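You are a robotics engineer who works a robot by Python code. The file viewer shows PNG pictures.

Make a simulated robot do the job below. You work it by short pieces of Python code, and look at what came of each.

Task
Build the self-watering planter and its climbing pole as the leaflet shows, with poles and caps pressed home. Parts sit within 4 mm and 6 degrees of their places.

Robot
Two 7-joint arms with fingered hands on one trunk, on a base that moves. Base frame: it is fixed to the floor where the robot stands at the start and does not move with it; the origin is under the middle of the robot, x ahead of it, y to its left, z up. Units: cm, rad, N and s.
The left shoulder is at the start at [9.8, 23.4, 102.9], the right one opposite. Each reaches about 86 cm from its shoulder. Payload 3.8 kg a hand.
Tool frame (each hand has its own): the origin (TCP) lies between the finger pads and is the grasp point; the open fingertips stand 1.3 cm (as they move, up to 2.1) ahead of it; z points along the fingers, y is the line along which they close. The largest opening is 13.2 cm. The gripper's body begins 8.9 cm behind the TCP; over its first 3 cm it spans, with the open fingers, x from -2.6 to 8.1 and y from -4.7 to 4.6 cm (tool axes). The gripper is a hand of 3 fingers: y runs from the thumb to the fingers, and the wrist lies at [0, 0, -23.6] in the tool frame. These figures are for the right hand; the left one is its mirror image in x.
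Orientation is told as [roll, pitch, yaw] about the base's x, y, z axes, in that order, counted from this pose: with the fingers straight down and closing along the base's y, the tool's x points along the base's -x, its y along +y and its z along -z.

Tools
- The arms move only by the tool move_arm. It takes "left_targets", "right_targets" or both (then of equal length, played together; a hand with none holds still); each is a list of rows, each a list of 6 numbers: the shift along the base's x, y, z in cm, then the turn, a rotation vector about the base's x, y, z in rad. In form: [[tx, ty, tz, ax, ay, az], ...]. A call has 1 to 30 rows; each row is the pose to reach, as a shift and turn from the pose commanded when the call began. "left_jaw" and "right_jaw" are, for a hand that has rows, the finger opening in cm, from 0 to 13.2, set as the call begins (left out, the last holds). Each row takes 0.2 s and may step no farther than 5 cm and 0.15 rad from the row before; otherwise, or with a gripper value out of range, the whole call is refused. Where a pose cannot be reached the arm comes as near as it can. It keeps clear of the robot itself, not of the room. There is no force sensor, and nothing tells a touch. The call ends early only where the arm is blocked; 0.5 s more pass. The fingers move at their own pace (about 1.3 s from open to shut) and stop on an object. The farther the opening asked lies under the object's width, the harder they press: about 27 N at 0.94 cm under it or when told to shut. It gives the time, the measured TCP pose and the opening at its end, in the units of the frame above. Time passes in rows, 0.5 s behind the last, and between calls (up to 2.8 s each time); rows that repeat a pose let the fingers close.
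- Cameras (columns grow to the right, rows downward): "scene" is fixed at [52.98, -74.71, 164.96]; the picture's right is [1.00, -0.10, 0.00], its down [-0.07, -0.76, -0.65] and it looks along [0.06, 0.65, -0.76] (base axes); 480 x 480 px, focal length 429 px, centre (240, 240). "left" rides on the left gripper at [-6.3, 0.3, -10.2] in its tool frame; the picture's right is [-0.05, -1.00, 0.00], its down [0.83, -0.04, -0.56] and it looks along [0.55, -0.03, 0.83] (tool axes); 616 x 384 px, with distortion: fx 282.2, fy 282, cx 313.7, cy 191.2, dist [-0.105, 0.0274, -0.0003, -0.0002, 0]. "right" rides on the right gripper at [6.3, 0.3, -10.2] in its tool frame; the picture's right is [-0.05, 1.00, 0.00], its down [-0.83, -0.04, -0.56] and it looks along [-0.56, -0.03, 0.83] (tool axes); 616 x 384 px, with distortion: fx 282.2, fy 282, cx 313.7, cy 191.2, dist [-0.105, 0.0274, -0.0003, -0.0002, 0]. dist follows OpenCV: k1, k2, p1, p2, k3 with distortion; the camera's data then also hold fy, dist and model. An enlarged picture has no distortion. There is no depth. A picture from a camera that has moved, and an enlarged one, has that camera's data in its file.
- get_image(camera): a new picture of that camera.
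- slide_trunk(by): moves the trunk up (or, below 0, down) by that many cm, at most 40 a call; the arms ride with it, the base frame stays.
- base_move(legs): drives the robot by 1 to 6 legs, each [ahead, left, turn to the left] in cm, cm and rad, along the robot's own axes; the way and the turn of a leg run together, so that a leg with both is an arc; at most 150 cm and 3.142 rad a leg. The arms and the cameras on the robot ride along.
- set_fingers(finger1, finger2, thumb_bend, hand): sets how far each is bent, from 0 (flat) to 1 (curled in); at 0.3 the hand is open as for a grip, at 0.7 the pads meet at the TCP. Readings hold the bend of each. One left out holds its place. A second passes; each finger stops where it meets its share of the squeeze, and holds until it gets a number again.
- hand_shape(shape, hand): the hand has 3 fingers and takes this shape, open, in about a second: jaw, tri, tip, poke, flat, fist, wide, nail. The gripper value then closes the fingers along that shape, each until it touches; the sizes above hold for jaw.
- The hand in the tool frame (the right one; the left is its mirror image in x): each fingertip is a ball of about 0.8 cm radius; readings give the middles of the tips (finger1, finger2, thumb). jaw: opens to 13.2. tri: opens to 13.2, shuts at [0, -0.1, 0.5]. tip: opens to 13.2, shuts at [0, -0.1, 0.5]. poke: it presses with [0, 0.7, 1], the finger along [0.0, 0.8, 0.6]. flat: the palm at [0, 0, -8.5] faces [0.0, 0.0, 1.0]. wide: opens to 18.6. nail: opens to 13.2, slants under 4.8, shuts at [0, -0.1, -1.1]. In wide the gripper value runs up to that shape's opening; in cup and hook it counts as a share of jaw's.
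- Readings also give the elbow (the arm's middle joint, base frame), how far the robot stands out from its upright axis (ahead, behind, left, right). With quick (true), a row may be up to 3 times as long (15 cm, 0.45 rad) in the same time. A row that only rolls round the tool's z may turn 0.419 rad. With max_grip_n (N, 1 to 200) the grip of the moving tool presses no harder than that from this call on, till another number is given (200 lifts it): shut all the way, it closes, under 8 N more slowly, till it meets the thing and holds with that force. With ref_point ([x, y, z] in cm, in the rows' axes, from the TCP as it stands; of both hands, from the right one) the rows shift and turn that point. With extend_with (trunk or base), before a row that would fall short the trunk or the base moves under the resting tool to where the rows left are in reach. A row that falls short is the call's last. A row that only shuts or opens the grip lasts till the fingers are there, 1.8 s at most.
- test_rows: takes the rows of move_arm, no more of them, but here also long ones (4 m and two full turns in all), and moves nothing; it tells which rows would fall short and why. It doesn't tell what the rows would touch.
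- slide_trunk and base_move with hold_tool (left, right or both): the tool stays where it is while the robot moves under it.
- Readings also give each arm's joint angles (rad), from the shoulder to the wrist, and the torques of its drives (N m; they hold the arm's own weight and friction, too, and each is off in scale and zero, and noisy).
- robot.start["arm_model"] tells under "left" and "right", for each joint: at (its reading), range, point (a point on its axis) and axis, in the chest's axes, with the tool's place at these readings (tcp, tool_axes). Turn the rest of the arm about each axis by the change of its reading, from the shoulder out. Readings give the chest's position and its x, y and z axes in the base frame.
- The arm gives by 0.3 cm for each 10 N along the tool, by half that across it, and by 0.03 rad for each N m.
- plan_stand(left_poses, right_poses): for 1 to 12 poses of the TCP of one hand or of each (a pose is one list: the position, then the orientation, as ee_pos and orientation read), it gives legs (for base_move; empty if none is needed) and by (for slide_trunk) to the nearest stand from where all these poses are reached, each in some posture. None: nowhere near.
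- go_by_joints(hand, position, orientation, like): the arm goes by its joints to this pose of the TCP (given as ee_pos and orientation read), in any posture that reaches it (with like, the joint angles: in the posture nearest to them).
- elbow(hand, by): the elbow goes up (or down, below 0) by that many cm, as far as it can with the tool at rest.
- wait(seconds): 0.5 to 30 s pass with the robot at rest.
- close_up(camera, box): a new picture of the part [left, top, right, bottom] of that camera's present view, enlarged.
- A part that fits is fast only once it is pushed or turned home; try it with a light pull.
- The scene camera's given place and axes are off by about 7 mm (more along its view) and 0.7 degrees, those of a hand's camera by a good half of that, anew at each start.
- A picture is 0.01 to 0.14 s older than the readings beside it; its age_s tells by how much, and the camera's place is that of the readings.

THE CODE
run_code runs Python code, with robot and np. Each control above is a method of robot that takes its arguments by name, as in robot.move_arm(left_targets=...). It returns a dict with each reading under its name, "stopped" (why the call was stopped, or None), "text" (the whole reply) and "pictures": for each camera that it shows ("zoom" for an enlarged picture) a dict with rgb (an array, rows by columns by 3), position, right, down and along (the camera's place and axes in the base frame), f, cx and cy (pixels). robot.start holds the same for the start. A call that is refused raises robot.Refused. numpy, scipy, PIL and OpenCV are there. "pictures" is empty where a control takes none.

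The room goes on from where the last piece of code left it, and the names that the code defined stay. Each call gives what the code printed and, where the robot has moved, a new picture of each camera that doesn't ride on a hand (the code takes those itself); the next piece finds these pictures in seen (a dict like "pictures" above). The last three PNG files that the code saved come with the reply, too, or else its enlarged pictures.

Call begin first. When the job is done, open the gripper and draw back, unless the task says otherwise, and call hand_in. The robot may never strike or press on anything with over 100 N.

Request:
begin()

```text
The code runs in /workdir/runs/start0.
t: 0.0
left_ee_pos: [37.01, 23.81, 100.98]
left_orientation: [0.001, 0.0, -0.001]
left_finger_gap: 13.18
left_shape: jaw
left_bend: [0.3, 0.3, 0.3]
left_fingertips: [[-1.22, 7.41, 0.47], [1.12, 7.43, 0.52], [0.01, -7.48, 0.37]]
left_joint angles: [1.983, 1.468, -0.646, 2.152, -0.997, 2.011, -0.23]
left_joint torques: [10.25, 2.17, 4.75, -3.4, 0.07, 0.09, 0.06]
left_elbow: [28.35, 48.82, 110.54]
right_ee_pos: [28.82, -9.5, 106.99]
right_orientation: [0.0, 0.001, 0.0]
right_finger_gap: 13.17
right_shape: jaw
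right_bend: [0.3, 0.3, 0.3]
right_fingertips: [[1.22, 7.42, 0.5], [-1.21, 7.34, 0.51], [-0.02, -7.49, 0.44]]
right_joint angles: [2.36, 0.944, -0.677, 2.107, -0.798, 2.011, -2.723]
right_joint torques: [10.91, 2.21, 4.08, -3.56, -0.03, 0.0, 0.06]
right_elbow: [37.43, -34.4, 115.93]
trunk travel left (down, up): [-32.5, 15.7]
robot x, y, heading: [0.11, -0.01, 0.001]
stands out: [45.7, 28.3, 55.9, 41.5]
chest position: [5.06, 0.05, 102.45]
chest axes: [[0.8578, 0.0, -0.514], [0.0, 1.0, 0.0], [0.514, 0.0, 0.8578]]
at 0 s; pictures: scene
```

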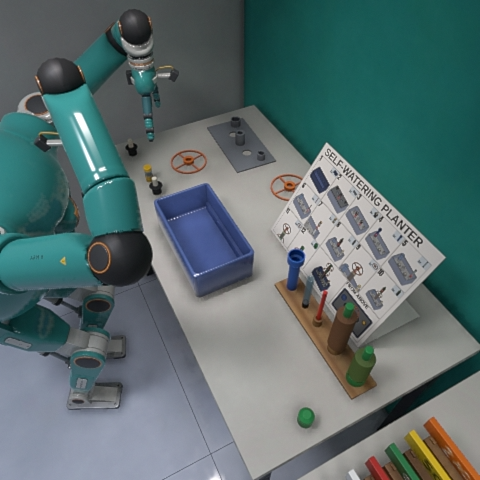

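```python
from PIL import Image
def save(p,name,scale=1):
    im=Image.fromarray(p['rgb'])
    if scale!=1: im=im.resize((int(im.width*scale),int(im.height*scale)),Image.LANCZOS)
    im.save(name)
r=robot.close_up(camera='scene',box=[265,135,455,355]); p=r['pictures']['zoom']; print(p['rgb'].shape); save(p,'a.png',2)
r=robot.close_up(camera='scene',box=[110,90,320,300]); p=r['pictures']['zoom']; save(p,'b.png',2)
r=robot.close_up(camera='scene',box=[240,240,480,480]); p=r['pictures']['zoom']; save(p,'c.png',2)
print(robot.start.keys()); print(robot.start['arm_model'])
```

```text
(480, 480, 3)
dict_keys(['stopped', 'text', 't', 'left_ee_pos', 'left_orientation', 'left_finger_gap', 'left_shape', 'left_bend', 'left_fingertips', 'left_joint angles', 'left_joint torques', 'left_elbow', 'right_ee_pos', 'right_orientation', 'right_finger_gap', 'right_shape', 'right_bend', 'right_fingertips', 'right_joint angles', 'right_joint torques', 'right_elbow', 'trunk travel left (down, up)', 'robot x, y, heading', 'stands out', 'chest position', 'chest axes', 'pictures', 'arm_model'])
{'left': {'at': [1.98287, 1.46835, -0.64542, 2.15217, -0.99641, 2.00992, -0.23073], 'range': [[-1.15192, 2.96706], [-0.40143, 2.56563], [-2.56563, 2.56563], [0.03491, 2.51327], [-2.86234, 2.86234], [-2.00713, 2.00713], [-3.00197, 3.00197]], 'point': [[2.0, 17.39, 0.0], [3.87, 23.45, 2.73], [7.34, 31.5, 6.81], [15.99, 48.79, 18.82], [16.8, 41.64, 25.72], [15.98, 23.81, 35.26], [18.8, 23.81, 30.54]], 'axis': [[0.0, -0.9553, -0.2955], [-0.4005, -0.2708, 0.8754], [-0.3589, -0.8326, -0.4218], [0.9144, -0.2231, -0.3378], [0.0407, 0.8809, -0.4716], [0.8349, 0.2293, 0.5003], [-0.5141, 0.0003, 0.8578]], 'slides': [False, False, False, False, False, False, False], 'tcp': [28.13, 23.8, 14.99], 'tool_axes': [[-0.8578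, -0.0007, -0.5141], [-0.0004, 1.0, -0.0006], [0.5141, -0.0003, -0.8578]]}, 'right': {'at': [2.35916, 0.94335, -0.67806, 2.10731, -0.79692, 2.00992, -2.72219], 'range': [[-1.15192, 2.96706], [-0.40143, 2.56563], [-2.56563, 2.56563], [0.03491, 2.51327], [-2.86234, 2.86234], [-2.00713, 2.00713], [-3.00197, 3.00197]], 'point': [[2.0, -17.39, 0.0], [3.44, -23.26, 3.33], [8.89, -27.18, 10.29], [20.78, -34.2, 28.39], [16.68, -26.27, 32.84], [5.86, -9.54, 36.38], [8.69, -9.54, 31.66]], 'axis': [[0.0, -0.9553, 0.2955], [0.7092, -0.2084, -0.6736], [0.5641, -0.4054, 0.7193], [-0.7742, -0.5625, 0.2901], [-0.535, 0.8266, 0.1749], [-0.783, -0.4073, -0.4701], [0.5147, 0.0001, -0.8574]], 'slides': [False, False, False, False, False, False, False], 'tcp': [18.02, -9.54, 16.11], 'tool_axes': [[-0.8574, -0.0001, -0.5147], [-0.0002, 1.0, 0.0001], [0.5147, 0.0001, -0.8574]]}}
at 0 s; pictures: a.png, b.png, c.png
```

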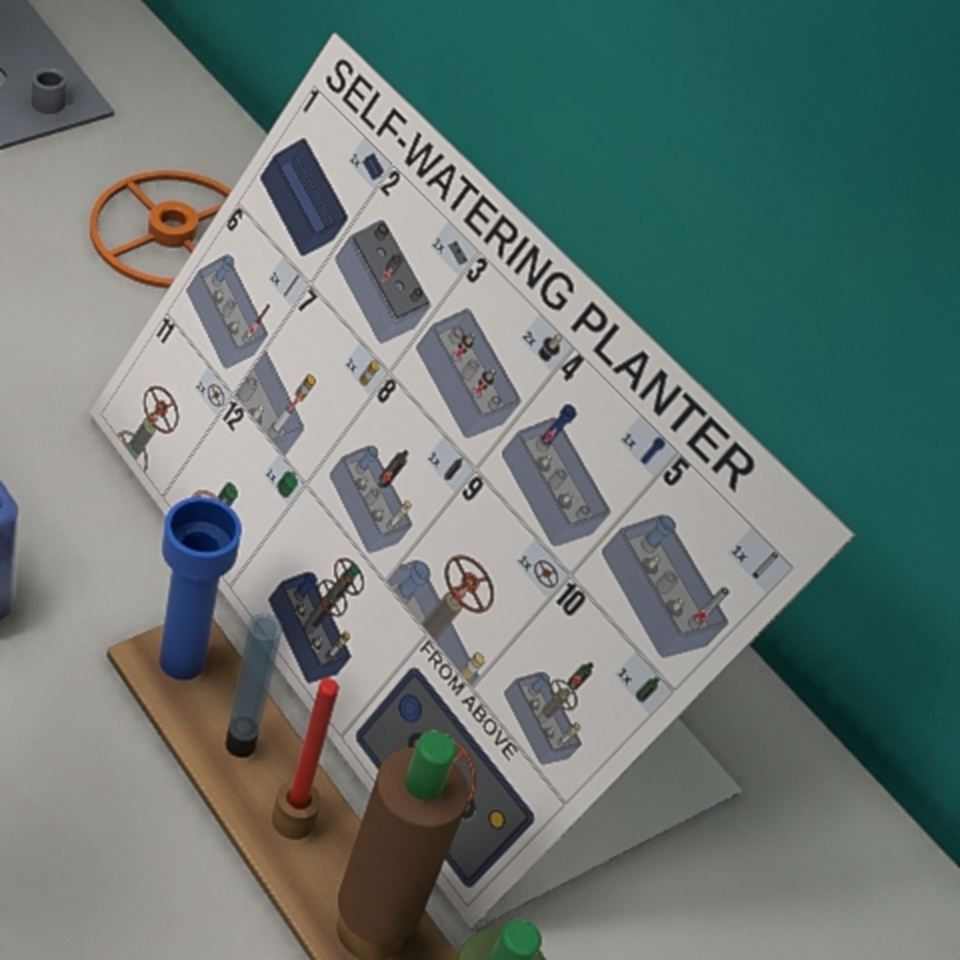

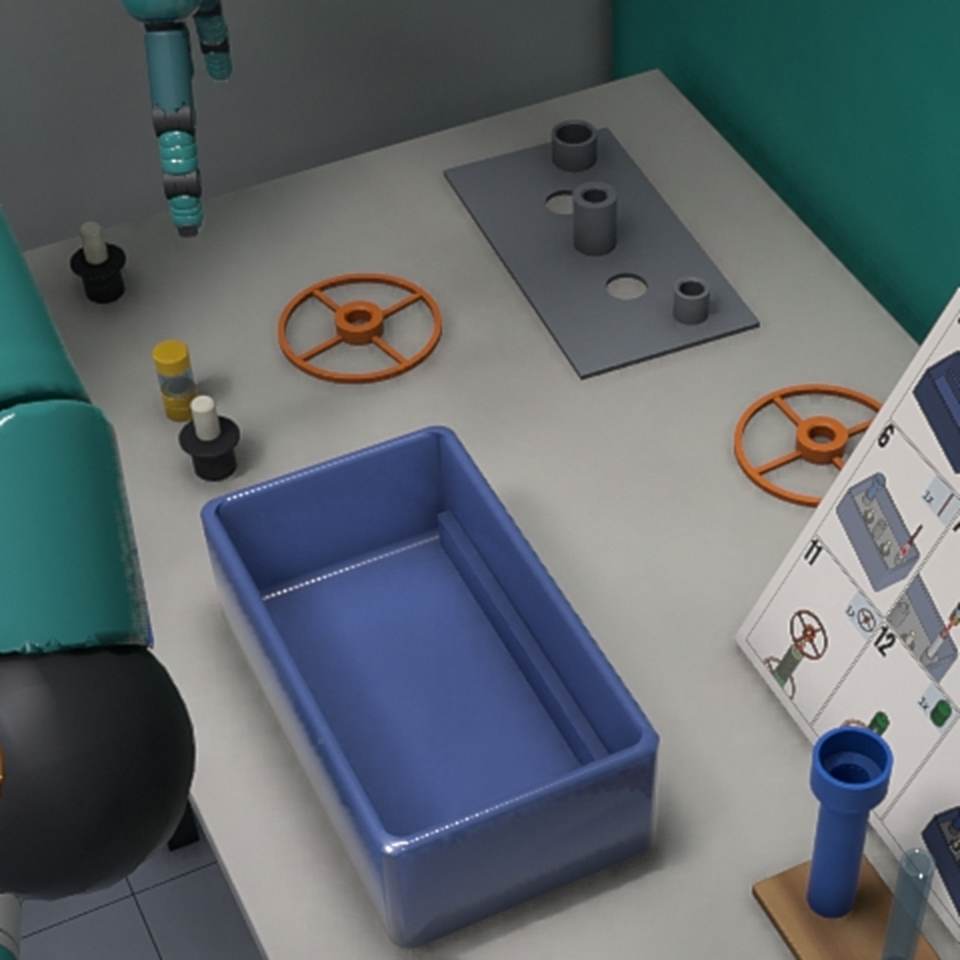

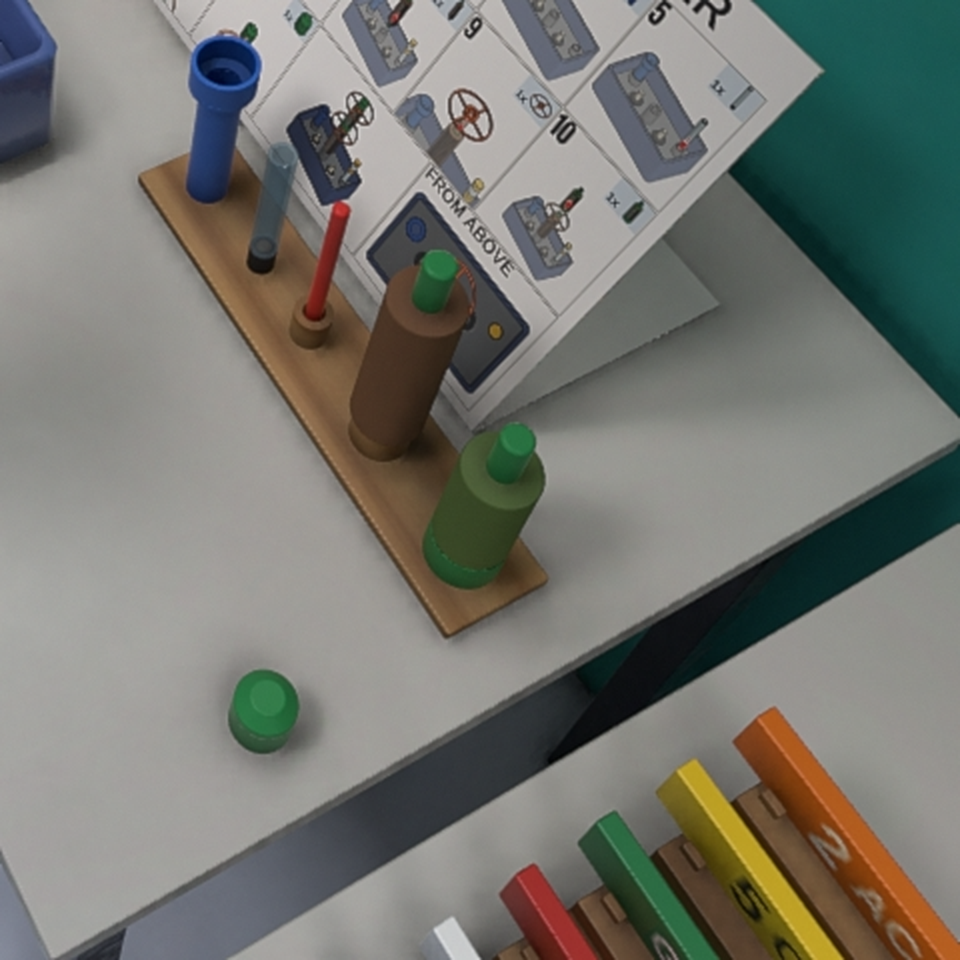

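```python
for c in ['left','right']:
    r=robot.get_image(camera=c); p=r['pictures'][c]; save(p,c+'.png',2)
    print({k:v for k,v in p.items() if k!='rgb'})
print({k:v for k,v in robot.start['pictures']['scene'].items() if k!='rgb'})
print(r['text'])
```

```text
{'position': array([ 43.28,  24.21, 111.12]), 'right': array([ 5.310e-02, -9.986e-01,  6.000e-04]), 'down': array([-0.8309, -0.0439,  0.5548]), 'along': array([-0.554 , -0.0299, -0.832 ]), 'f': 282.2, 'cx': 313.7, 'cy': 191.2, 'fy': 282.0, 'dist': array([-0.105 ,  0.0274, -0.0003, -0.0002,  0.    ]), 'model': 'radial', 'age_s': 0.028}
{'position': array([ 22.53,  -9.29, 117.24]), 'right': array([ 5.260e-02,  9.987e-01, -7.000e-04]), 'down': array([ 0.8303, -0.0434,  0.5556]), 'along': array([ 0.5548, -0.0298, -0.8314]), 'f': 282.2, 'cx': 313.7, 'cy': 191.2, 'fy': 282.0, 'dist': array([-0.105 ,  0.0274, -0.0003, -0.0002,  0.    ]), 'model': 'radial', 'age_s': 0.038}
{'position': array([ 52.98, -74.71, 164.96]), 'right': array([ 0.9953, -0.0964,  0.    ]), 'down': array([-0.0732, -0.7565, -0.6499]), 'along': array([ 0.0626,  0.6469, -0.76  ]), 'f': 428.8, 'cx': 240.0, 'cy': 240.0, 'age_s': 0.059}
taken
at 0 s; pictures: left.png, right.png
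```

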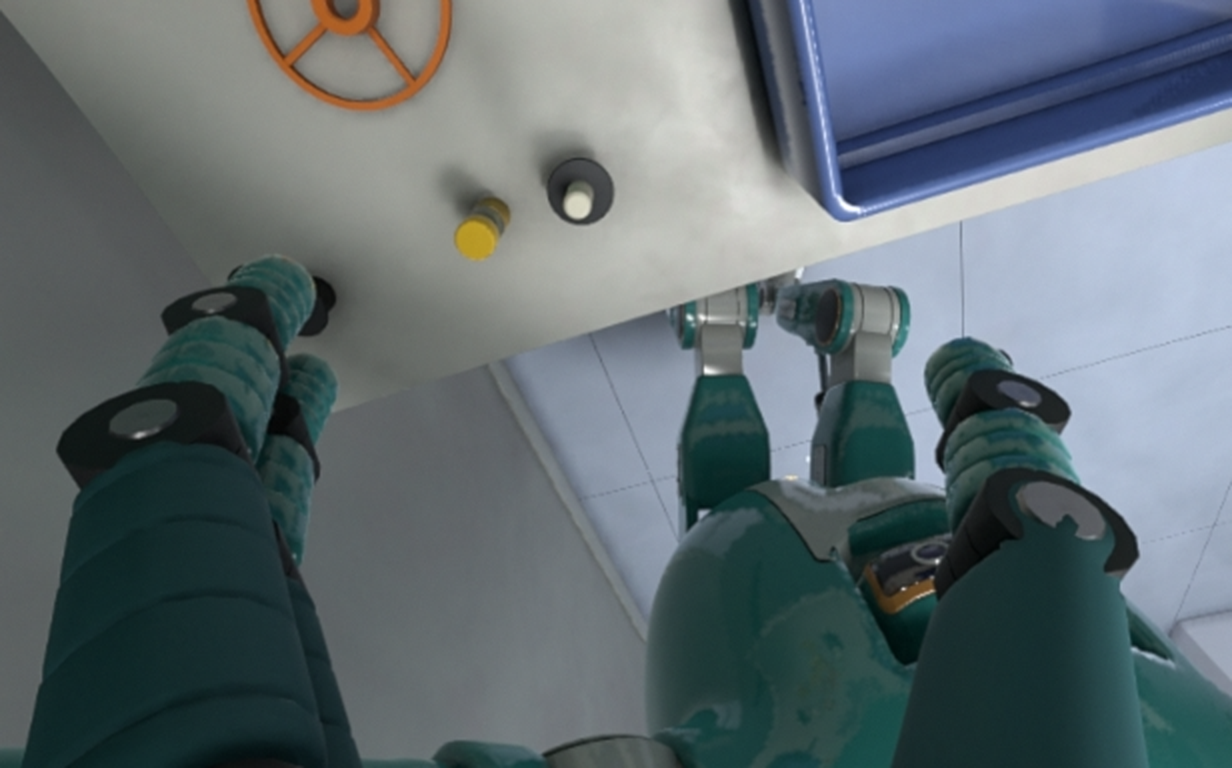

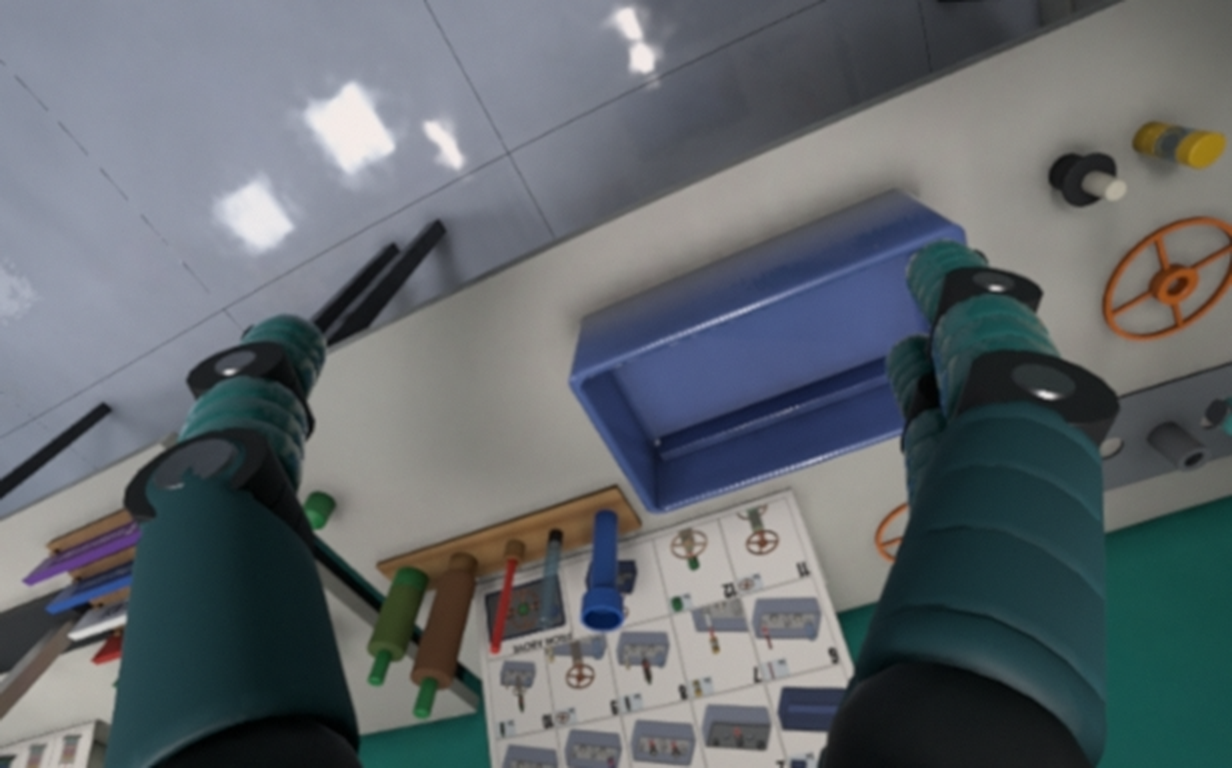

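```python
import cv2
from scipy.spatial.transform import Rotation as Ro
np.set_printoptions(precision=2,suppress=True,linewidth=150)
R0=np.diag([-1.,1,-1])
def Rof(o): return Ro.from_euler('xyz',o).as_matrix()@R0
def oof(R): return Ro.from_matrix(R@R0).as_euler('xyz')
def ray(p,u,v):
    if p.get('dist') is not None and np.any(p['dist']):
        K=np.array([[p['f'],0,p['cx']],[0,p.get('fy',p['f']),p['cy']],[0,0,1]])
        x,y=cv2.undistortPointsIter(np.array([[[u,v]]],float),K,np.array(p['dist']),None,None,(3,100,1e-9))[0,0]
    else:
        x=(u-p['cx'])/p['f']; y=(v-p['cy'])/p.get('fy',p['f'])
    d=np.array(p['along'])+x*np.array(p['right'])+y*np.array(p['down'])
    return np.array(p['position'],float), d/np.linalg.norm(d)
def proj(p,X):
    X=np.atleast_2d(X)-p['position']
    z=X@p['along']; x=X@p['right']/z; y=X@p['down']/z
    if p.get('dist') is not None:
        k1,k2,p1,p2,k3=p['dist']; r2=x*x+y*y; s=1+k1*r2+k2*r2*r2+k3*r2**3
        x,y=x*s+2*p1*x*y+p2*(r2+2*x*x), y*s+p1*(r2+2*y*y)+2*p2*x*y
    return np.stack([x*p['f']+p['cx'],y*p.get('fy',p['f'])+p['cy']],1)
def onz(p,u,v,z):
    o,d=ray(p,u,v); return o+d*(z-o[2])/d[2]
def tri(*obs):
    A=np.zeros((3,3));b=np.zeros(3);rs=[ray(*o) for o in obs]
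    for o,d in rs:
        M=np.eye(3)-np.outer(d,d);A+=M;b+=M@o
    X=np.linalg.solve(A,b)
    return X,np.array([np.linalg.norm(np.cross(X-o,d)) for o,d in rs])
S0=robot.start['pictures']['scene']
L0=robot.get_image(camera='left')['pictures']['left']; Rr0=robot.get_image(camera='right')['pictures']['right']
def sb(u,v): return (S0,110+u*210/960,90+v*210/960)
def sc(u,v): return (S0,240+u/4,240+v/4)
print('yellow top',tri(sb(171,352),(L0,238,119.5),(Rr0,602,74.5)))
print('wick top',tri(sb(204,403),(L0,288.5,103),(Rr0,558,94.5)))
print('wheel hub',tri(sb(359,317),(Rr0,589,143)))
print('trough corner NL',tri(sb(208,508),(L0,422,107),(Rr0,481,116)))
print('trough corner NR',tri(sb(395,850),(Rr0,287,190)))
print('trough corner FR',tri(sb(652,742),(Rr0,327,254)))
print('rack',tri(sc(140,180),(Rr0,309,243)),tri(sc(447,635),(Rr0,189,282)))
print('funnel',tri(sc(226,66),(Rr0,301,307)))
print('brown top',tri(sc(438,262),(Rr0,211,355)))
print('green top',tri(sc(517,437),(Rr0,188,340)))
```

```text
yellow top (array([32.1 , 33.12, 76.74]), array([1.92, 1.23, 0.88]))
wick top (array([34.67, 26.79, 77.37]), array([1.92, 1.26, 0.82]))
wheel hub (array([46.43, 45.55, 68.65]), array([0.42, 0.42]))
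trough corner NL (array([36.17, 12.51, 81.65]), array([1.72, 1.08, 0.75]))
trough corner NR (array([ 47.59, -14.18,  80.59]), array([1.08, 1.08]))
trough corner FR (array([62.15, -8.28, 80.57]), array([0.95, 0.95]))
rack (array([ 67.84, -12.26,  71.4 ]), array([0.78, 0.78])) (array([ 79.57, -43.72,  72.36]), array([0.86, 0.86]))
funnel (array([ 71.96, -13.92,  85.02]), array([0.75, 0.75]))
brown top (array([ 78.53, -32.13,  91.42]), array([0.82, 0.82]))
green top (array([ 81.39, -39.5 ,  86.81]), array([0.8, 0.8]))
at 0 s; pictures: none, as the robot has not moved
```

```python
import pickle
ST={'r':robot.start}
def upd(r):
    if 'left_ee_pos' in r: ST['r']=r
    return r
def pose(h):
    r=ST['r']; return np.array(r[h+'_ee_pos'],float),Rof(r[h+'_orientation'])
CMD={h:pose(h) for h in ['left','right']}
def resync(h=None):
    for k in ([h] if h else ['left','right']): CMD[k]=pose(k)
def mkrows(h,wps,step=4.0,astep=0.13):
    p0,Rc=CMD[h]; rows=[]; pp,Rp=p0,Rc
    for p,R in wps:
        p=np.array(p,float); R=Rp if R is None else R
        rv=Ro.from_matrix(R@Rp.T).as_rotvec()
        n=max(1,int(np.ceil(max(np.linalg.norm(p-pp)/step,np.linalg.norm(rv)/astep)-1e-9)))
        for i in range(1,n+1):
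            q=pp+(p-pp)*i/n; Q=Ro.from_rotvec(rv*i/n).as_matrix()@Rp
            rows.append((q,Q))
        pp,Rp=p,R
    return rows
def torel(h,rows):
    p0,Rc=CMD[h]
    return [[float(v) for v in list(q-p0)+list(Ro.from_matrix(Q@Rc.T).as_rotvec())] for q,Q in rows]
def show(h):
    r=ST['r']; p,R=pose(h); e=p-CMD[h][0]; a=Ro.from_matrix(R@CMD[h][1].T).as_rotvec()
    print(h,'pos',p,'ori',np.round(r[h+'_orientation'],3).tolist(),'err',e,np.round(a,3).tolist(),'gap',r[h+'_finger_gap'],'q',np.array(r[h+'_joint angles']),'t',r['t'])
def path(h,wps,step=4.0,astep=0.13,jaw=None,hold=0,quiet=False,**kw):
    rows=mkrows(h,wps,step,astep); rows+= [rows[-1]]*hold
    while rows:
        ch,rows=rows[:30],rows[30:]
        a={h+'_targets':torel(h,ch)}
        if jaw is not None: a[h+'_jaw']=float(jaw)
        r=upd(robot.move_arm(**a,**kw)); CMD[h]=ch[-1]
        if r['stopped']:
            print('STOPPED',r['stopped']); print(r['text']); resync(h); break
    if not quiet: show(h)
    return r
def go(h,p=None,R=None,**kw):
    return path(h,[(CMD[h][0] if p is None else p,R)],**kw)
def rel(h,d,**kw): return go(h,CMD[h][0]+np.array(d,float),**kw)
def test(h,wps):
    p0,Rc=CMD[h]
    rows=[];Rp=Rc
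    for p,R in wps:
        Rp=Rp if R is None else R; rows.append((np.array(p,float),Rp))
    r=robot.test_rows(**{h+'_targets':torel(h,rows)}); print(r['text']); return r
PICS=[]
def snap(c,name=None,scale=2):
    r=robot.get_image(camera=c); p=r['pictures'][c]; p['cam']=c
    if c!='scene': p['pose']=pose(c)
    p['id']=len(PICS); PICS.append(p)
    if name: save(p,name,scale)
    return p
def zoom(c,box,name=None,scale=2):
    r=robot.close_up(camera=c,box=[float(b) for b in box]); p=r['pictures']['zoom']; p['cam']=c; p['zoom']=True
    if c!='scene': p['pose']=pose(c)
    p['id']=len(PICS); PICS.append(p)
    if name: save(p,name,scale)
    return p
Rl=Rof([0,-0.45,0.37])
test('right',[([50,-22,105],Rl)])
```

```text
right hand would fall short: row 1 (row 1: joint 6, 7 at its end (1 is at the shoulder); short by 19.4 cm and 0.454 rad; another posture of the arm reaches the last pose; with extend_with the robot looks for a place from which the rows are in reach)
right fingertips at the last pose, as now bent (base frame): [[46.5, -15.5, 104.1], [48.6, -14.7, 105.1], [52.9, -29.0, 104.7]]
at 0 s; pictures: scene
```

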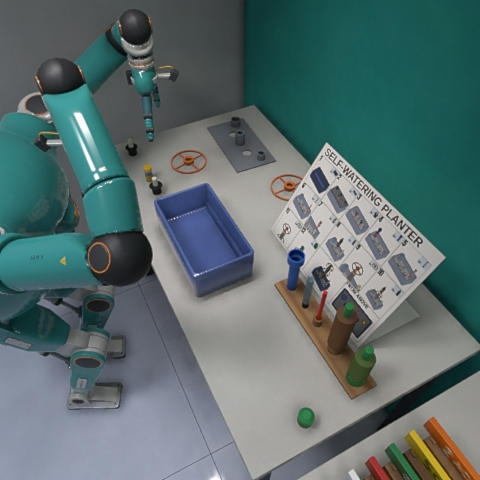

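```python
from scipy.optimize import least_squares
AM=robot.start['arm_model']
def chest():
    r=ST['r']; return np.array(r['chest position'],float),np.array(r['chest axes'],float).T
def rod(a,t):
    K=np.array([[0,-a[2],a[1]],[a[2],0,-a[0]],[-a[1],a[0],0]]); return np.eye(3)+np.sin(t)*K+(1-np.cos(t))*K@K
_M={h:dict(at=np.array(AM[h]['at']),pt=np.array(AM[h]['point']),ax=np.array([np.array(a)/np.linalg.norm(a) for a in AM[h]['axis']]),tcp=np.array(AM[h]['tcp']),Rt=Ro.from_matrix(np.array(AM[h]['tool_axes']).T).as_matrix(),rng=np.array(AM[h]['range'])) for h in AM}
def fk(h,q,ch=None,full=False):
    m=_M[h]; cp,cR=chest() if ch is None else ch
    R=cR.copy(); t=cp.copy(); P=[];A=[]
    for i in range(7):
        P.append(R@m['pt'][i]+t); A.append(R@m['ax'][i])
        Q=rod(m['ax'][i],q[i]-m['at'][i]); t=t+R@(m['pt'][i]-Q@m['pt'][i]); R=R@Q
    p=R@m['tcp']+t; Rt=R@m['Rt']
    return (p,Rt,np.array(P),np.array(A)) if full else (p,Rt)
def ik(h,p,R,q0,ch=None,marg=0.03):
    m=_M[h]; lo=m['rng'][:,0]+marg; hi=m['rng'][:,1]-marg
    q0=np.clip(q0,lo+1e-4,hi-1e-4)
    def f(q):
        a,B=fk(h,q,ch); return np.r_[a-p,30*Ro.from_matrix(B@R.T).as_rotvec(),0.02*(q-q0)]
    def J(q):
        a,B,P,A=fk(h,q,ch,True); return np.r_[np.cross(A,a-P).T,30*A.T,0.02*np.eye(7)]
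    s=least_squares(f,q0,J,bounds=(lo,hi),max_nfev=60)
    return s.x,np.linalg.norm(s.fun[:6])
def iks(h,p,R,ch=None,n=30,marg=0.03):
    rg=np.random.default_rng(0); m=_M[h]; out=[]
    for i in range(n):
        q,e=ik(h,np.array(p,float),R,rg.uniform(m['rng'][:,0],m['rng'][:,1]),ch,marg)
        if e<0.1: out.append(q)
    return out
def margin(h,q): m=_M[h]; return np.minimum(q-m['rng'][:,0],m['rng'][:,1]-q).min()
def Q(h): return np.array(ST['r'][h+'_joint angles'])
for h in AM: print(fk(h,Q(h)),pose(h)[0])
for q in iks('right',[50,-22,105],Rl): print(q,round(margin('right',q),2),fk('right',q,full=True)[2][3])
```

```text
(array([ 36.9 ,  23.87, 100.84]), array([[-1., -0., -0.],
       [-0.,  1.,  0.],
       [ 0.,  0., -1.]])) [ 37.01  23.81 100.98]
(array([ 28.83,  -9.51, 107.06]), array([[-1., -0.,  0.],
       [-0.,  1.,  0.],
       [-0.,  0., -1.]])) [ 28.82  -9.5  106.99]
[ 2.9   1.59 -1.81  2.01 -1.23  1.37  2.19] 0.07 [ 22.3  -48.53 119.52]
[-0.17  2.27  1.25  1.86 -1.16  1.37  2.12] 0.3 [ 20.98 -47.29 119.14]
[ 1.82  1.28 -0.37  1.99 -1.51  1.97  2.31] 0.04 [ 32.39 -46.32 106.15]
[-0.15  2.27  1.23  1.86 -1.16  1.36  2.12] 0.3 [ 20.86 -47.24 119.31]
[ 1.82  1.27 -0.35  1.98  1.62 -1.98 -0.83] 0.03 [ 32.56 -46.18 105.94]
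[ 0.46  2.54  0.39  1.88 -0.77  1.03  1.87] 0.03 [ 15.28 -41.9  127.13]
[ 0.38  2.45  0.54  1.88 -0.88  1.11  1.95] 0.12 [ 16.56 -43.73 125.33]
[ 0.04  2.3   1.    1.86 -1.09  1.29  2.09] 0.27 [ 19.69 -46.61 120.95]
[ 1.94  1.41 -0.57  1.99  1.71 -1.81 -0.85] 0.19 [ 29.86 -47.95 109.29]
[ 2.63 -0.31  1.48  2.01  1.55  1.98  0.09] 0.03 [ 30.83  -0.56 113.25]
[ 1.82  1.27 -0.35  1.98  1.62 -1.98 -0.83] 0.03 [ 32.56 -46.18 105.94]
[ 1.82  1.27 -0.35  1.98  1.62 -1.98 -0.83] 0.03 [ 32.56 -46.18 105.94]
[ 2.94  1.58 -1.86  2.01 -1.22  1.36  2.18] 0.03 [ 22.07 -48.44 119.87]
[ 2.63 -0.31  1.48  2.01  1.55  1.98  0.09] 0.03 [ 30.83  -0.56 113.25]
[-0.42  2.25  1.55  1.85  1.9  -1.45 -0.99] 0.31 [ 22.35 -47.74 117.19]
[ 0.41  2.48  0.49  1.88 -0.85  1.08  1.93] 0.09 [ 16.15 -43.2  125.9 ]
[ 2.94 -0.28  1.86  2.01  1.41  1.69  0.12] 0.03 [ 26.08  -0.23 120.  ]
[-0.18  2.26  1.27  1.86 -1.17  1.37  2.12] 0.3 [ 21.06 -47.33 119.01]
[ 1.82  1.27 -0.35  1.98 -1.52  1.98  2.31] 0.03 [ 32.55 -46.18 105.94]
[-0.8   2.28  2.    1.86  1.78 -1.58 -0.95] 0.29 [ 24.45 -47.92 114.17]
[ 0.02  2.3   1.02  1.86 -1.1   1.3   2.09] 0.27 [ 19.83 -46.7  120.76]
at 0 s; pictures: none, as the robot has not moved
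```

```python
mos=np.zeros((240*6,240*6,3),np.uint8)
for i in range(3):
    for j in range(3):
        p=zoom('scene',[240+80*i,130+80*j,320+80*i,210+80*j]); mos[j*480:(j+1)*480,i*480:(i+1)*480]=p['rgb']
print({k:v for k,v in p.items() if k!='rgb'})
Image.fromarray(mos).save('a.png')
```

```text
{'position': array([ 52.98, -74.71, 164.96]), 'right': array([ 1. , -0.1,  0. ]), 'down': array([-0.07, -0.76, -0.65]), 'along': array([ 0.06,  0.65, -0.76]), 'f': 2573.1, 'cx': -960.0, 'cy': -300.0, 'age_s': 0.059, 'cam': 'scene', 'zoom': True, 'id': 8}
at 0 s; pictures: a.png
```

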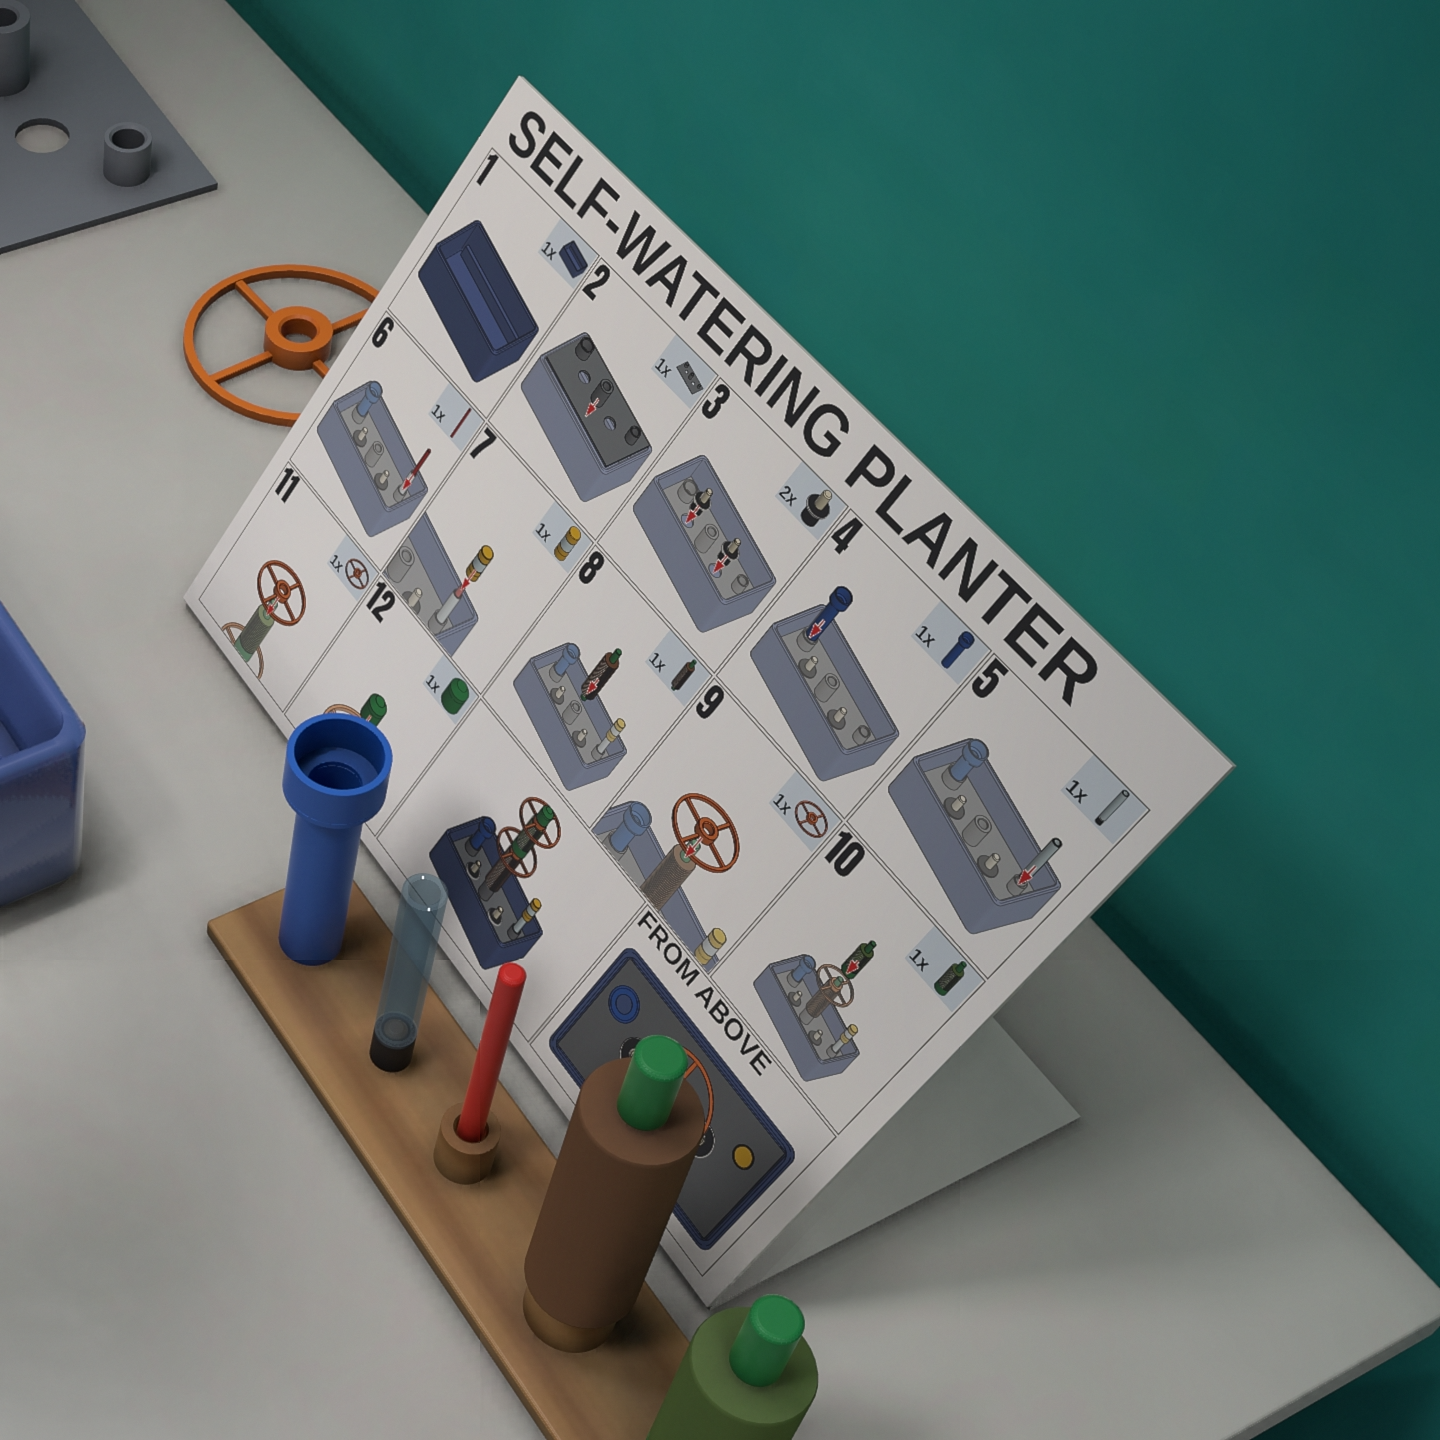

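```python
H=cv2.getPerspectiveTransform(np.float32([[519,77],[1233,768],[708,1306],[184,603]]),np.float32([[0,0],[2000,0],[2000,1450],[0,1450]]))
w=cv2.warpPerspective(mos,H,(2000,1450),flags=cv2.INTER_CUBIC)
Image.fromarray(w).save('a.png')
```

```text
at 0 s; pictures: a.png
```

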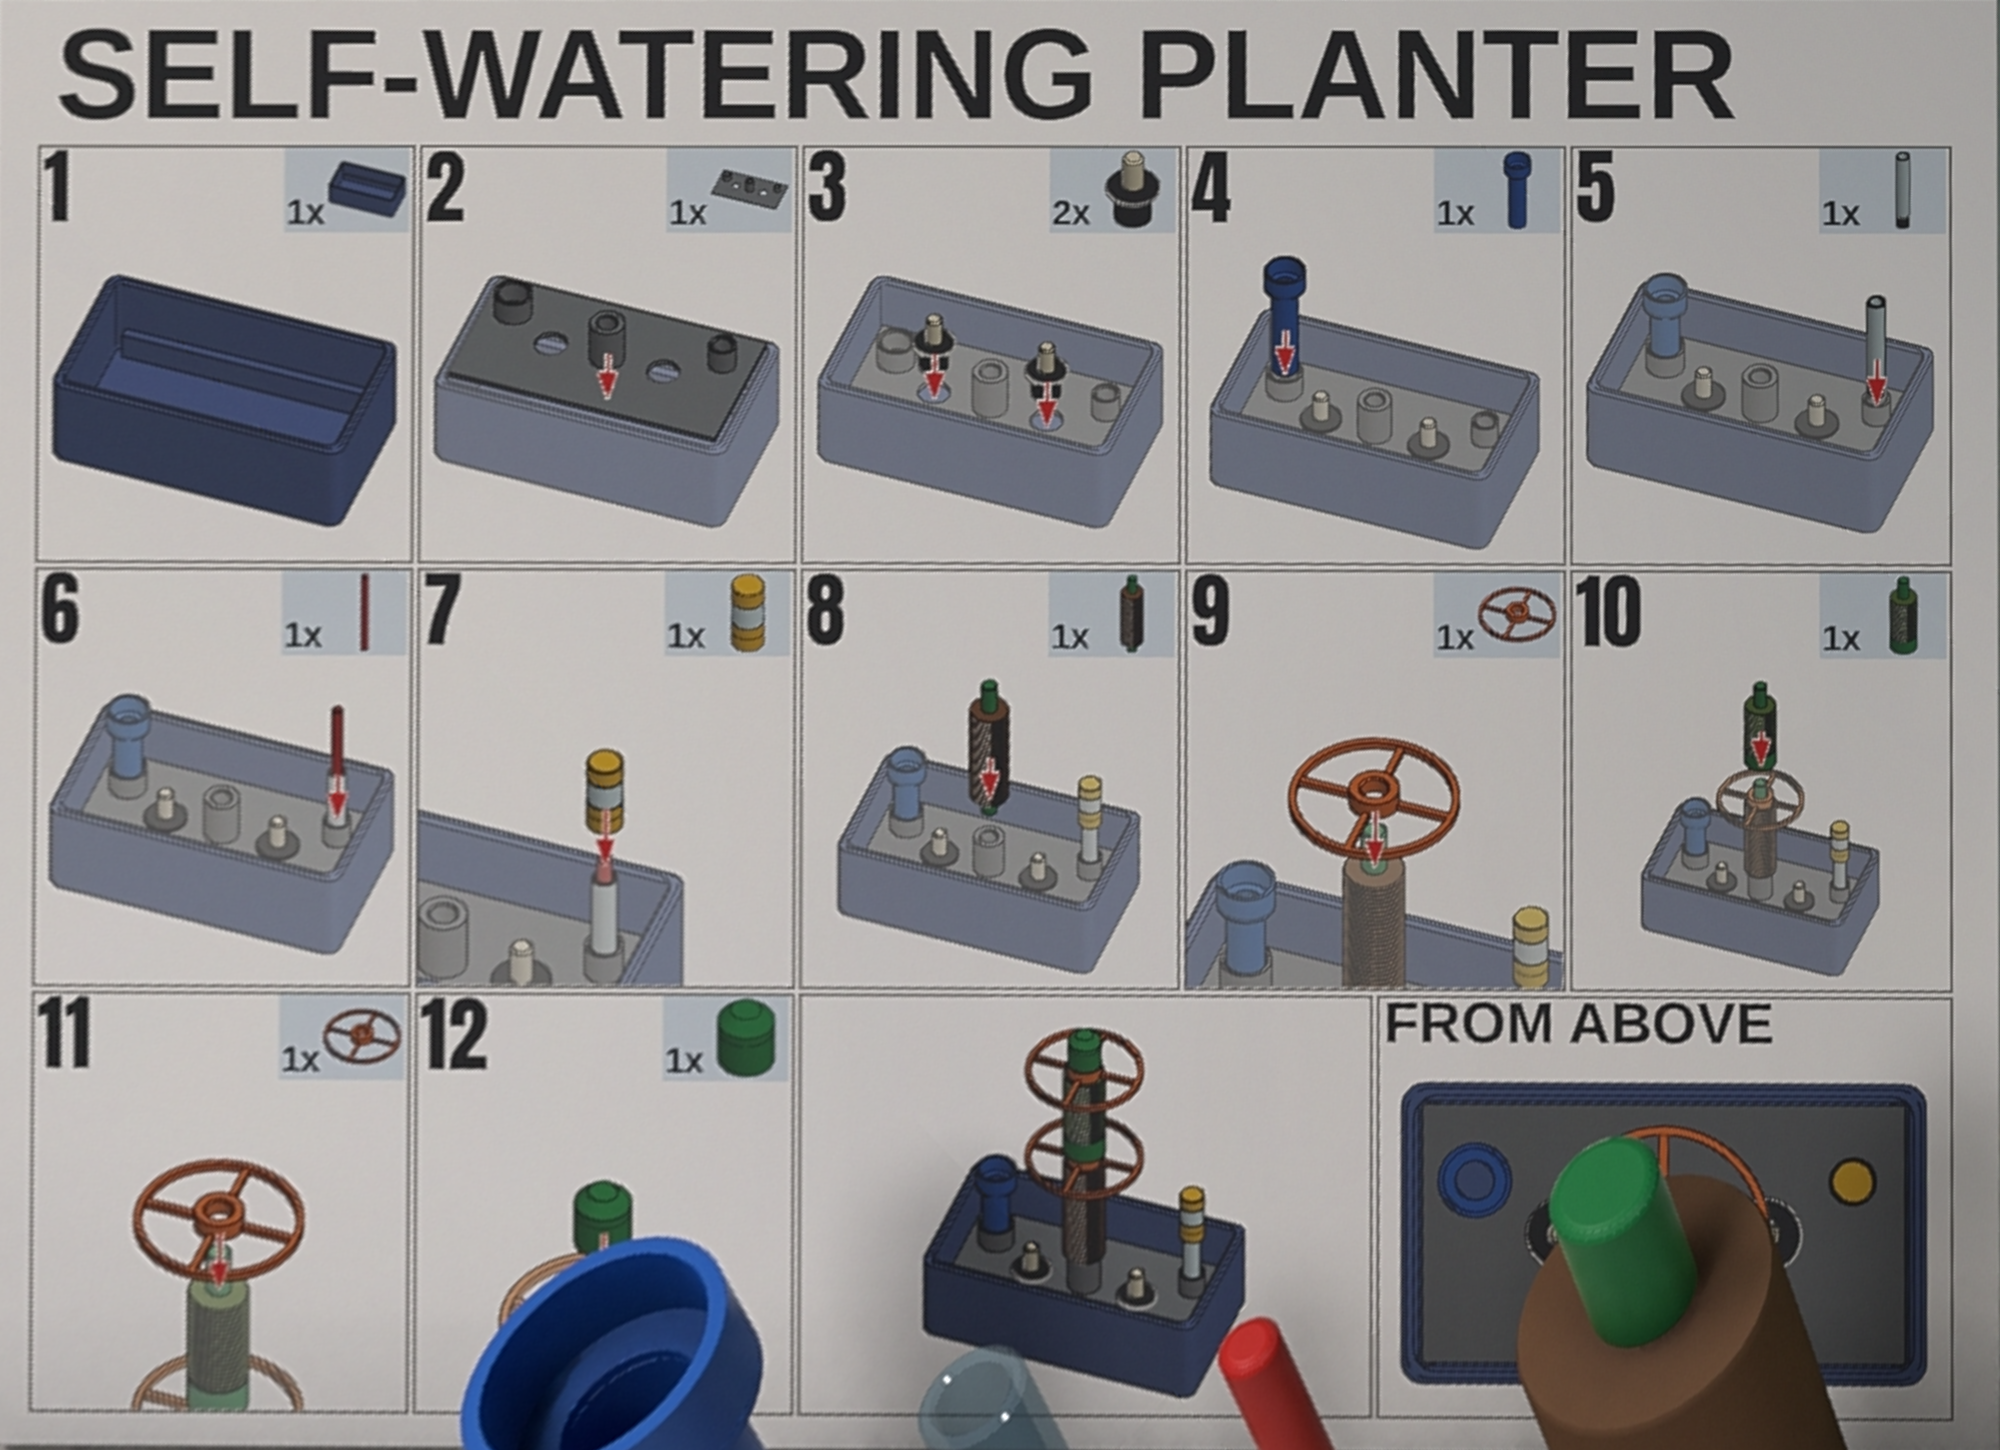

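```python
import time
CH=[(0,chest())]
r=upd(robot.slide_trunk(by=8)); resync(); print(r['text'])
print([onz(S0,*uv,70) for uv in [(115,145),(255,480),(254,105),(480,352)]])
p=zoom('scene',[0,100,320,420],'a.png')
```

```text
t: 1.5
left_ee_pos: [36.99, 23.87, 108.72]
left_orientation: [0.0, 0.003, 0.001]
left_finger_gap: 13.18
left_shape: jaw
left_bend: [0.3, 0.3, 0.3]
left_fingertips: [[-1.22, 7.41, 0.47], [1.12, 7.43, 0.52], [0.01, -7.48, 0.37]]
left_joint angles: [1.817, 1.4, -0.653, 2.098, -1.059, 2.011, -0.281]
left_joint torques: [11.56, 3.43, 5.08, -2.92, 0.17, 0.17, 0.07]
left_elbow: [27.68, 48.34, 118.42]
right_ee_pos: [28.93, -9.52, 114.93]
right_orientation: [0.0, 0.003, 0.0]
right_finger_gap: 13.17
right_shape: jaw
right_bend: [0.3, 0.3, 0.3]
right_fingertips: [[1.22, 7.42, 0.5], [-1.21, 7.34, 0.51], [-0.02, -7.49, 0.44]]
right_joint angles: [2.187, 0.932, -0.688, 2.079, -0.852, 2.011, -2.803]
right_joint torques: [11.4, 2.87, 4.82, -4.02, 0.14, 0.18, 0.06]
right_elbow: [35.39, -35.0, 124.17]
trunk travel left (down, up): [-40.5, 7.7]
robot x, y, heading: [0.11, -0.01, 0.001]
stands out: [45.8, 28.0, 55.6, 42.2]
chest position: [3.29, 0.13, 110.67]
chest axes: [[0.9201, 0.0, -0.3916], [0.0, 1.0, 0.0], [0.3916, 0.0, 0.9201]]
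[array([20.4 , 55.18, 70.  ]), array([ 57.75, -56.11,  70.  ]), array([73.18, 76.08, 70.  ]), array([114.32, -34.33,  70.  ])]
at 2 s; pictures: scene, a.png
```

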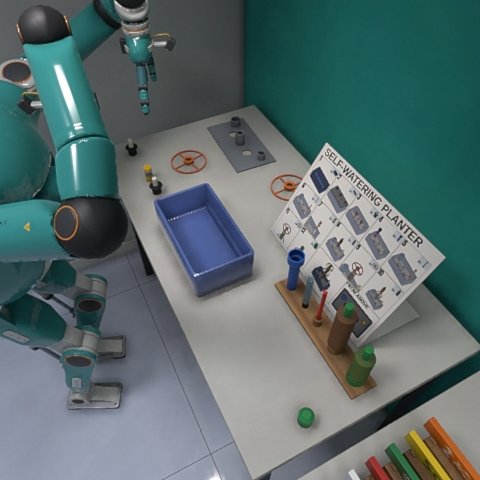

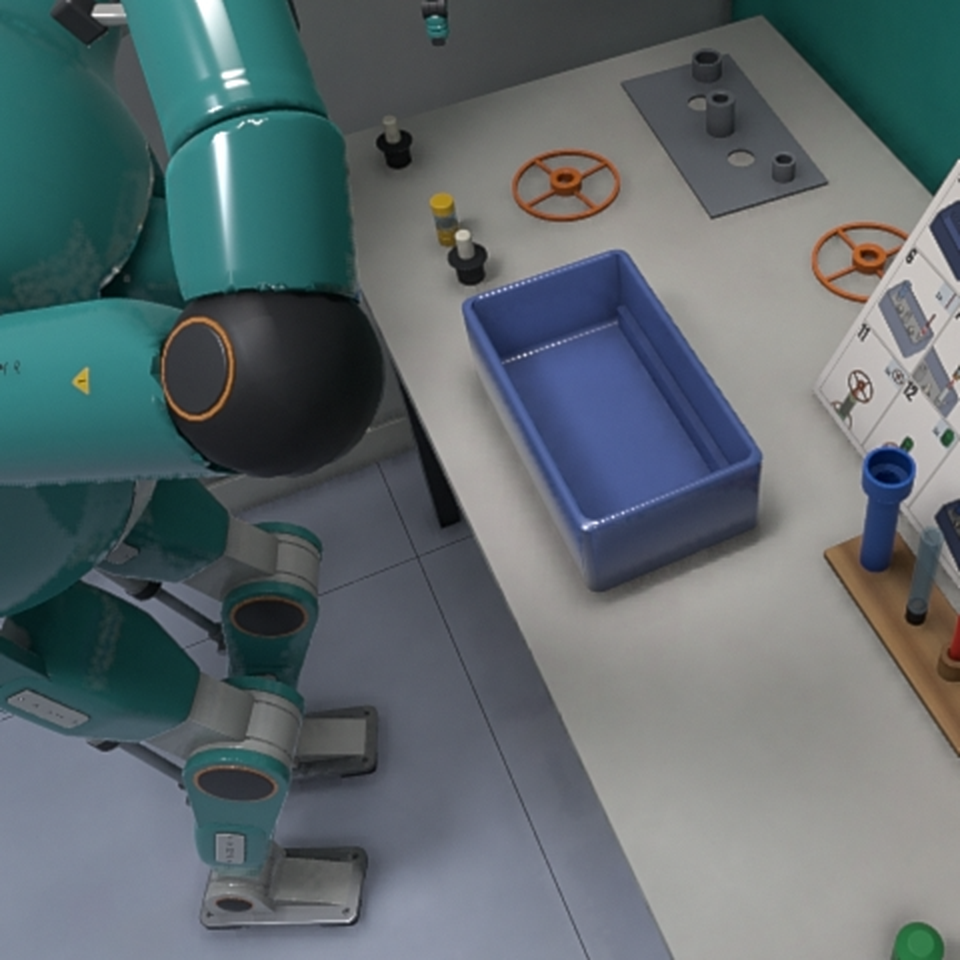

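```python
CH.append((8,chest()))
TH=0.35
U=np.array([np.cos(TH),np.sin(TH),0]);V=np.array([-np.sin(TH),np.cos(TH),0]);Z=np.array([0,0,1.])
def uv(X): X=np.array(X,float); return np.array([X@U,X@V,X[2]])
def W(u,v,z): return u*U+v*V+z*Z
print('wall',uv(onz(p,380,460,0)),uv(onz(p,230,515,0)),'leg',uv(onz(p,448,525,0)))
for n,xy in dict(plate=(722,135),ring1=(566,188),ring2=(868,263),wick1=(470,280),wick2=(397,163),ycap=(446,240),gcap=(917,955)).items(): print(n,uv(onz(p,*xy,70)))
r=upd(robot.base_move(legs=[[0,0,0.35],[5,-8,0]])); resync(); print(r['text'])
```

```text
wall [ 53.66 -38.43   0.  ] [ 15.31 -34.53   0.  ] leg [ 61.37 -59.06   0.  ]
plate [138.84 -29.62  70.  ]
ring1 [ 98.89 -27.68  70.  ]
ring2 [136.88 -66.32  70.  ]
wick1 [ 69.78 -38.3   70.  ]
wick2 [71.66 -6.86 70.  ]
ycap [ 70.52 -28.69  70.  ]
gcap [  66.93 -124.86   70.  ]
t: 4.4
left_ee_pos: [34.36, 28.81, 108.9]
left_orientation: [0.001, 0.0, 0.346]
left_finger_gap: 13.18
left_shape: jaw
left_bend: [0.3, 0.3, 0.3]
left_fingertips: [[-1.22, 7.41, 0.47], [1.12, 7.43, 0.52], [0.01, -7.48, 0.37]]
left_joint angles: [1.819, 1.401, -0.653, 2.1, -1.058, 2.011, -0.278]
left_joint torques: [11.14, 2.81, 5.22, -2.8, 0.06, 0.16, 0.11]
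left_elbow: [16.9, 48.56, 118.83]
right_ee_pos: [38.09, -5.37, 115.12]
right_orientation: [0.001, 0.002, 0.346]
right_finger_gap: 13.17
right_shape: jaw
right_bend: [0.3, 0.3, 0.3]
right_fingertips: [[1.22, 7.42, 0.5], [-1.21, 7.34, 0.51], [-0.02, -7.49, 0.44]]
right_joint angles: [2.19, 0.932, -0.686, 2.077, -0.85, 2.011, -2.801]
right_joint torques: [11.13, 2.13, 4.15, -3.47, 0.0, 0.05, 0.05]
right_elbow: [52.89, -27.04, 124.49]
trunk travel left (down, up): [-40.6, 7.6]
robot x, y, heading: [7.29, -6.41, 0.35]
stands out: [45.7, 28.0, 55.5, 42.2]
chest position: [10.59, -5.12, 110.71]
chest axes: [[0.8654, 0.3131, -0.3913], [-0.3401, 0.9404, 0.0003], [0.3681, 0.1328, 0.9203]]
at 4 s; pictures: scene
```

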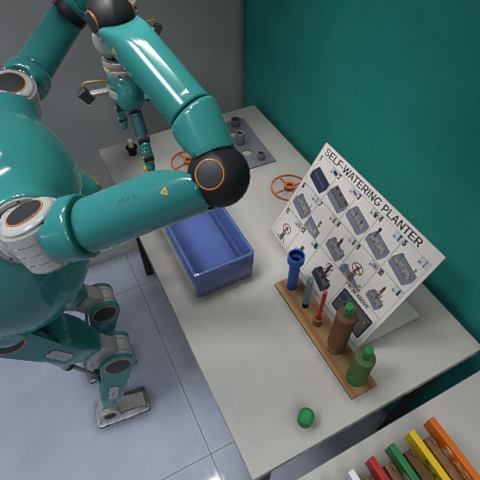

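```python
print('wall',uv(onz(p,190,230,0)),uv(onz(p,115,257,0)),'leg',uv(onz(p,224,262,0)))
for n,xy in dict(plate=(722,135),ring1=(566,188),ring2=(868,263),wick1=(470,280),wick2=(397,163),ycap=(446,240),gcap=(917,955)).items(): print(n,uv(onz(p,xy[0]/2,xy[1]/2,70)))
print('leaflet',[uv(onz(S0,240+x/6,130+y/6,70)) for x,y in [[708,1306],[184,603],[1078,1117]]])
def nrm(a): a=np.array(a,float); return a/np.linalg.norm(a)
def Rt(h,az,tilt=0.,roll=0.):
    """fingers down when tilt=0; camera side toward azimuth az (table frame, 0=ahead, + left); tilt raises fingers toward az; roll about tool z"""
    a=np.cos(az)*U+np.sin(az)*V
    z=-np.cos(tilt)*Z+np.sin(tilt)*a; c=np.cos(tilt)*a+np.sin(tilt)*Z
    x=c if h=='right' else -c
    return np.stack([x,np.cross(z,x),z],1)@rod([0,0,1],roll)
print(uv(pose('right')[0]),uv(pose('left')[0]))
pr=pose('right')[0]
test('right',[(pr,Rt('right',2.0)),(W(40,-30,110),Rt('right',0.8)),(W(42,-35,108),Rt('right',0,0.3)),(W(50,-40,102),Rt('right',0,1.4))])
```

```text
wall [30.93 55.22  0.  ] [ 6.41 54.78  0.  ] leg [37.03 37.95  0.  ]
plate [78.83 25.32 70.  ]
ring1 [58.4  24.15 70.  ]
ring2 [83.36 -1.83 70.  ]
wick1 [43.59 14.25 70.  ]
wick2 [42.2  36.96 70.  ]
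ycap [43.23 21.52 70.  ]
gcap [ 50.17 -66.68  70.  ]
leaflet [array([ 70.07, -57.98,  70.  ]), array([ 69.03, -15.69,  70.  ]), array([ 89.26, -57.6 ,  70.  ])]
[ 33.94 -18.11 115.12] [ 42.16  15.28 108.9 ]
right hand would fall short: row 4 (row 4: joint 4 at its end (1 is at the shoulder); short by 8.8 cm and 1.309 rad; the last pose is in reach with the trunk moved by -25.0 cm; with extend_with the robot looks for a place from which the rows are in reach)
right fingertips at the last pose, as now bent (base frame): [[63.8, -27.0, 103.0], [63.4, -27.2, 100.7], [58.4, -13.1, 101.9]]
at 4 s; pictures: scene
```

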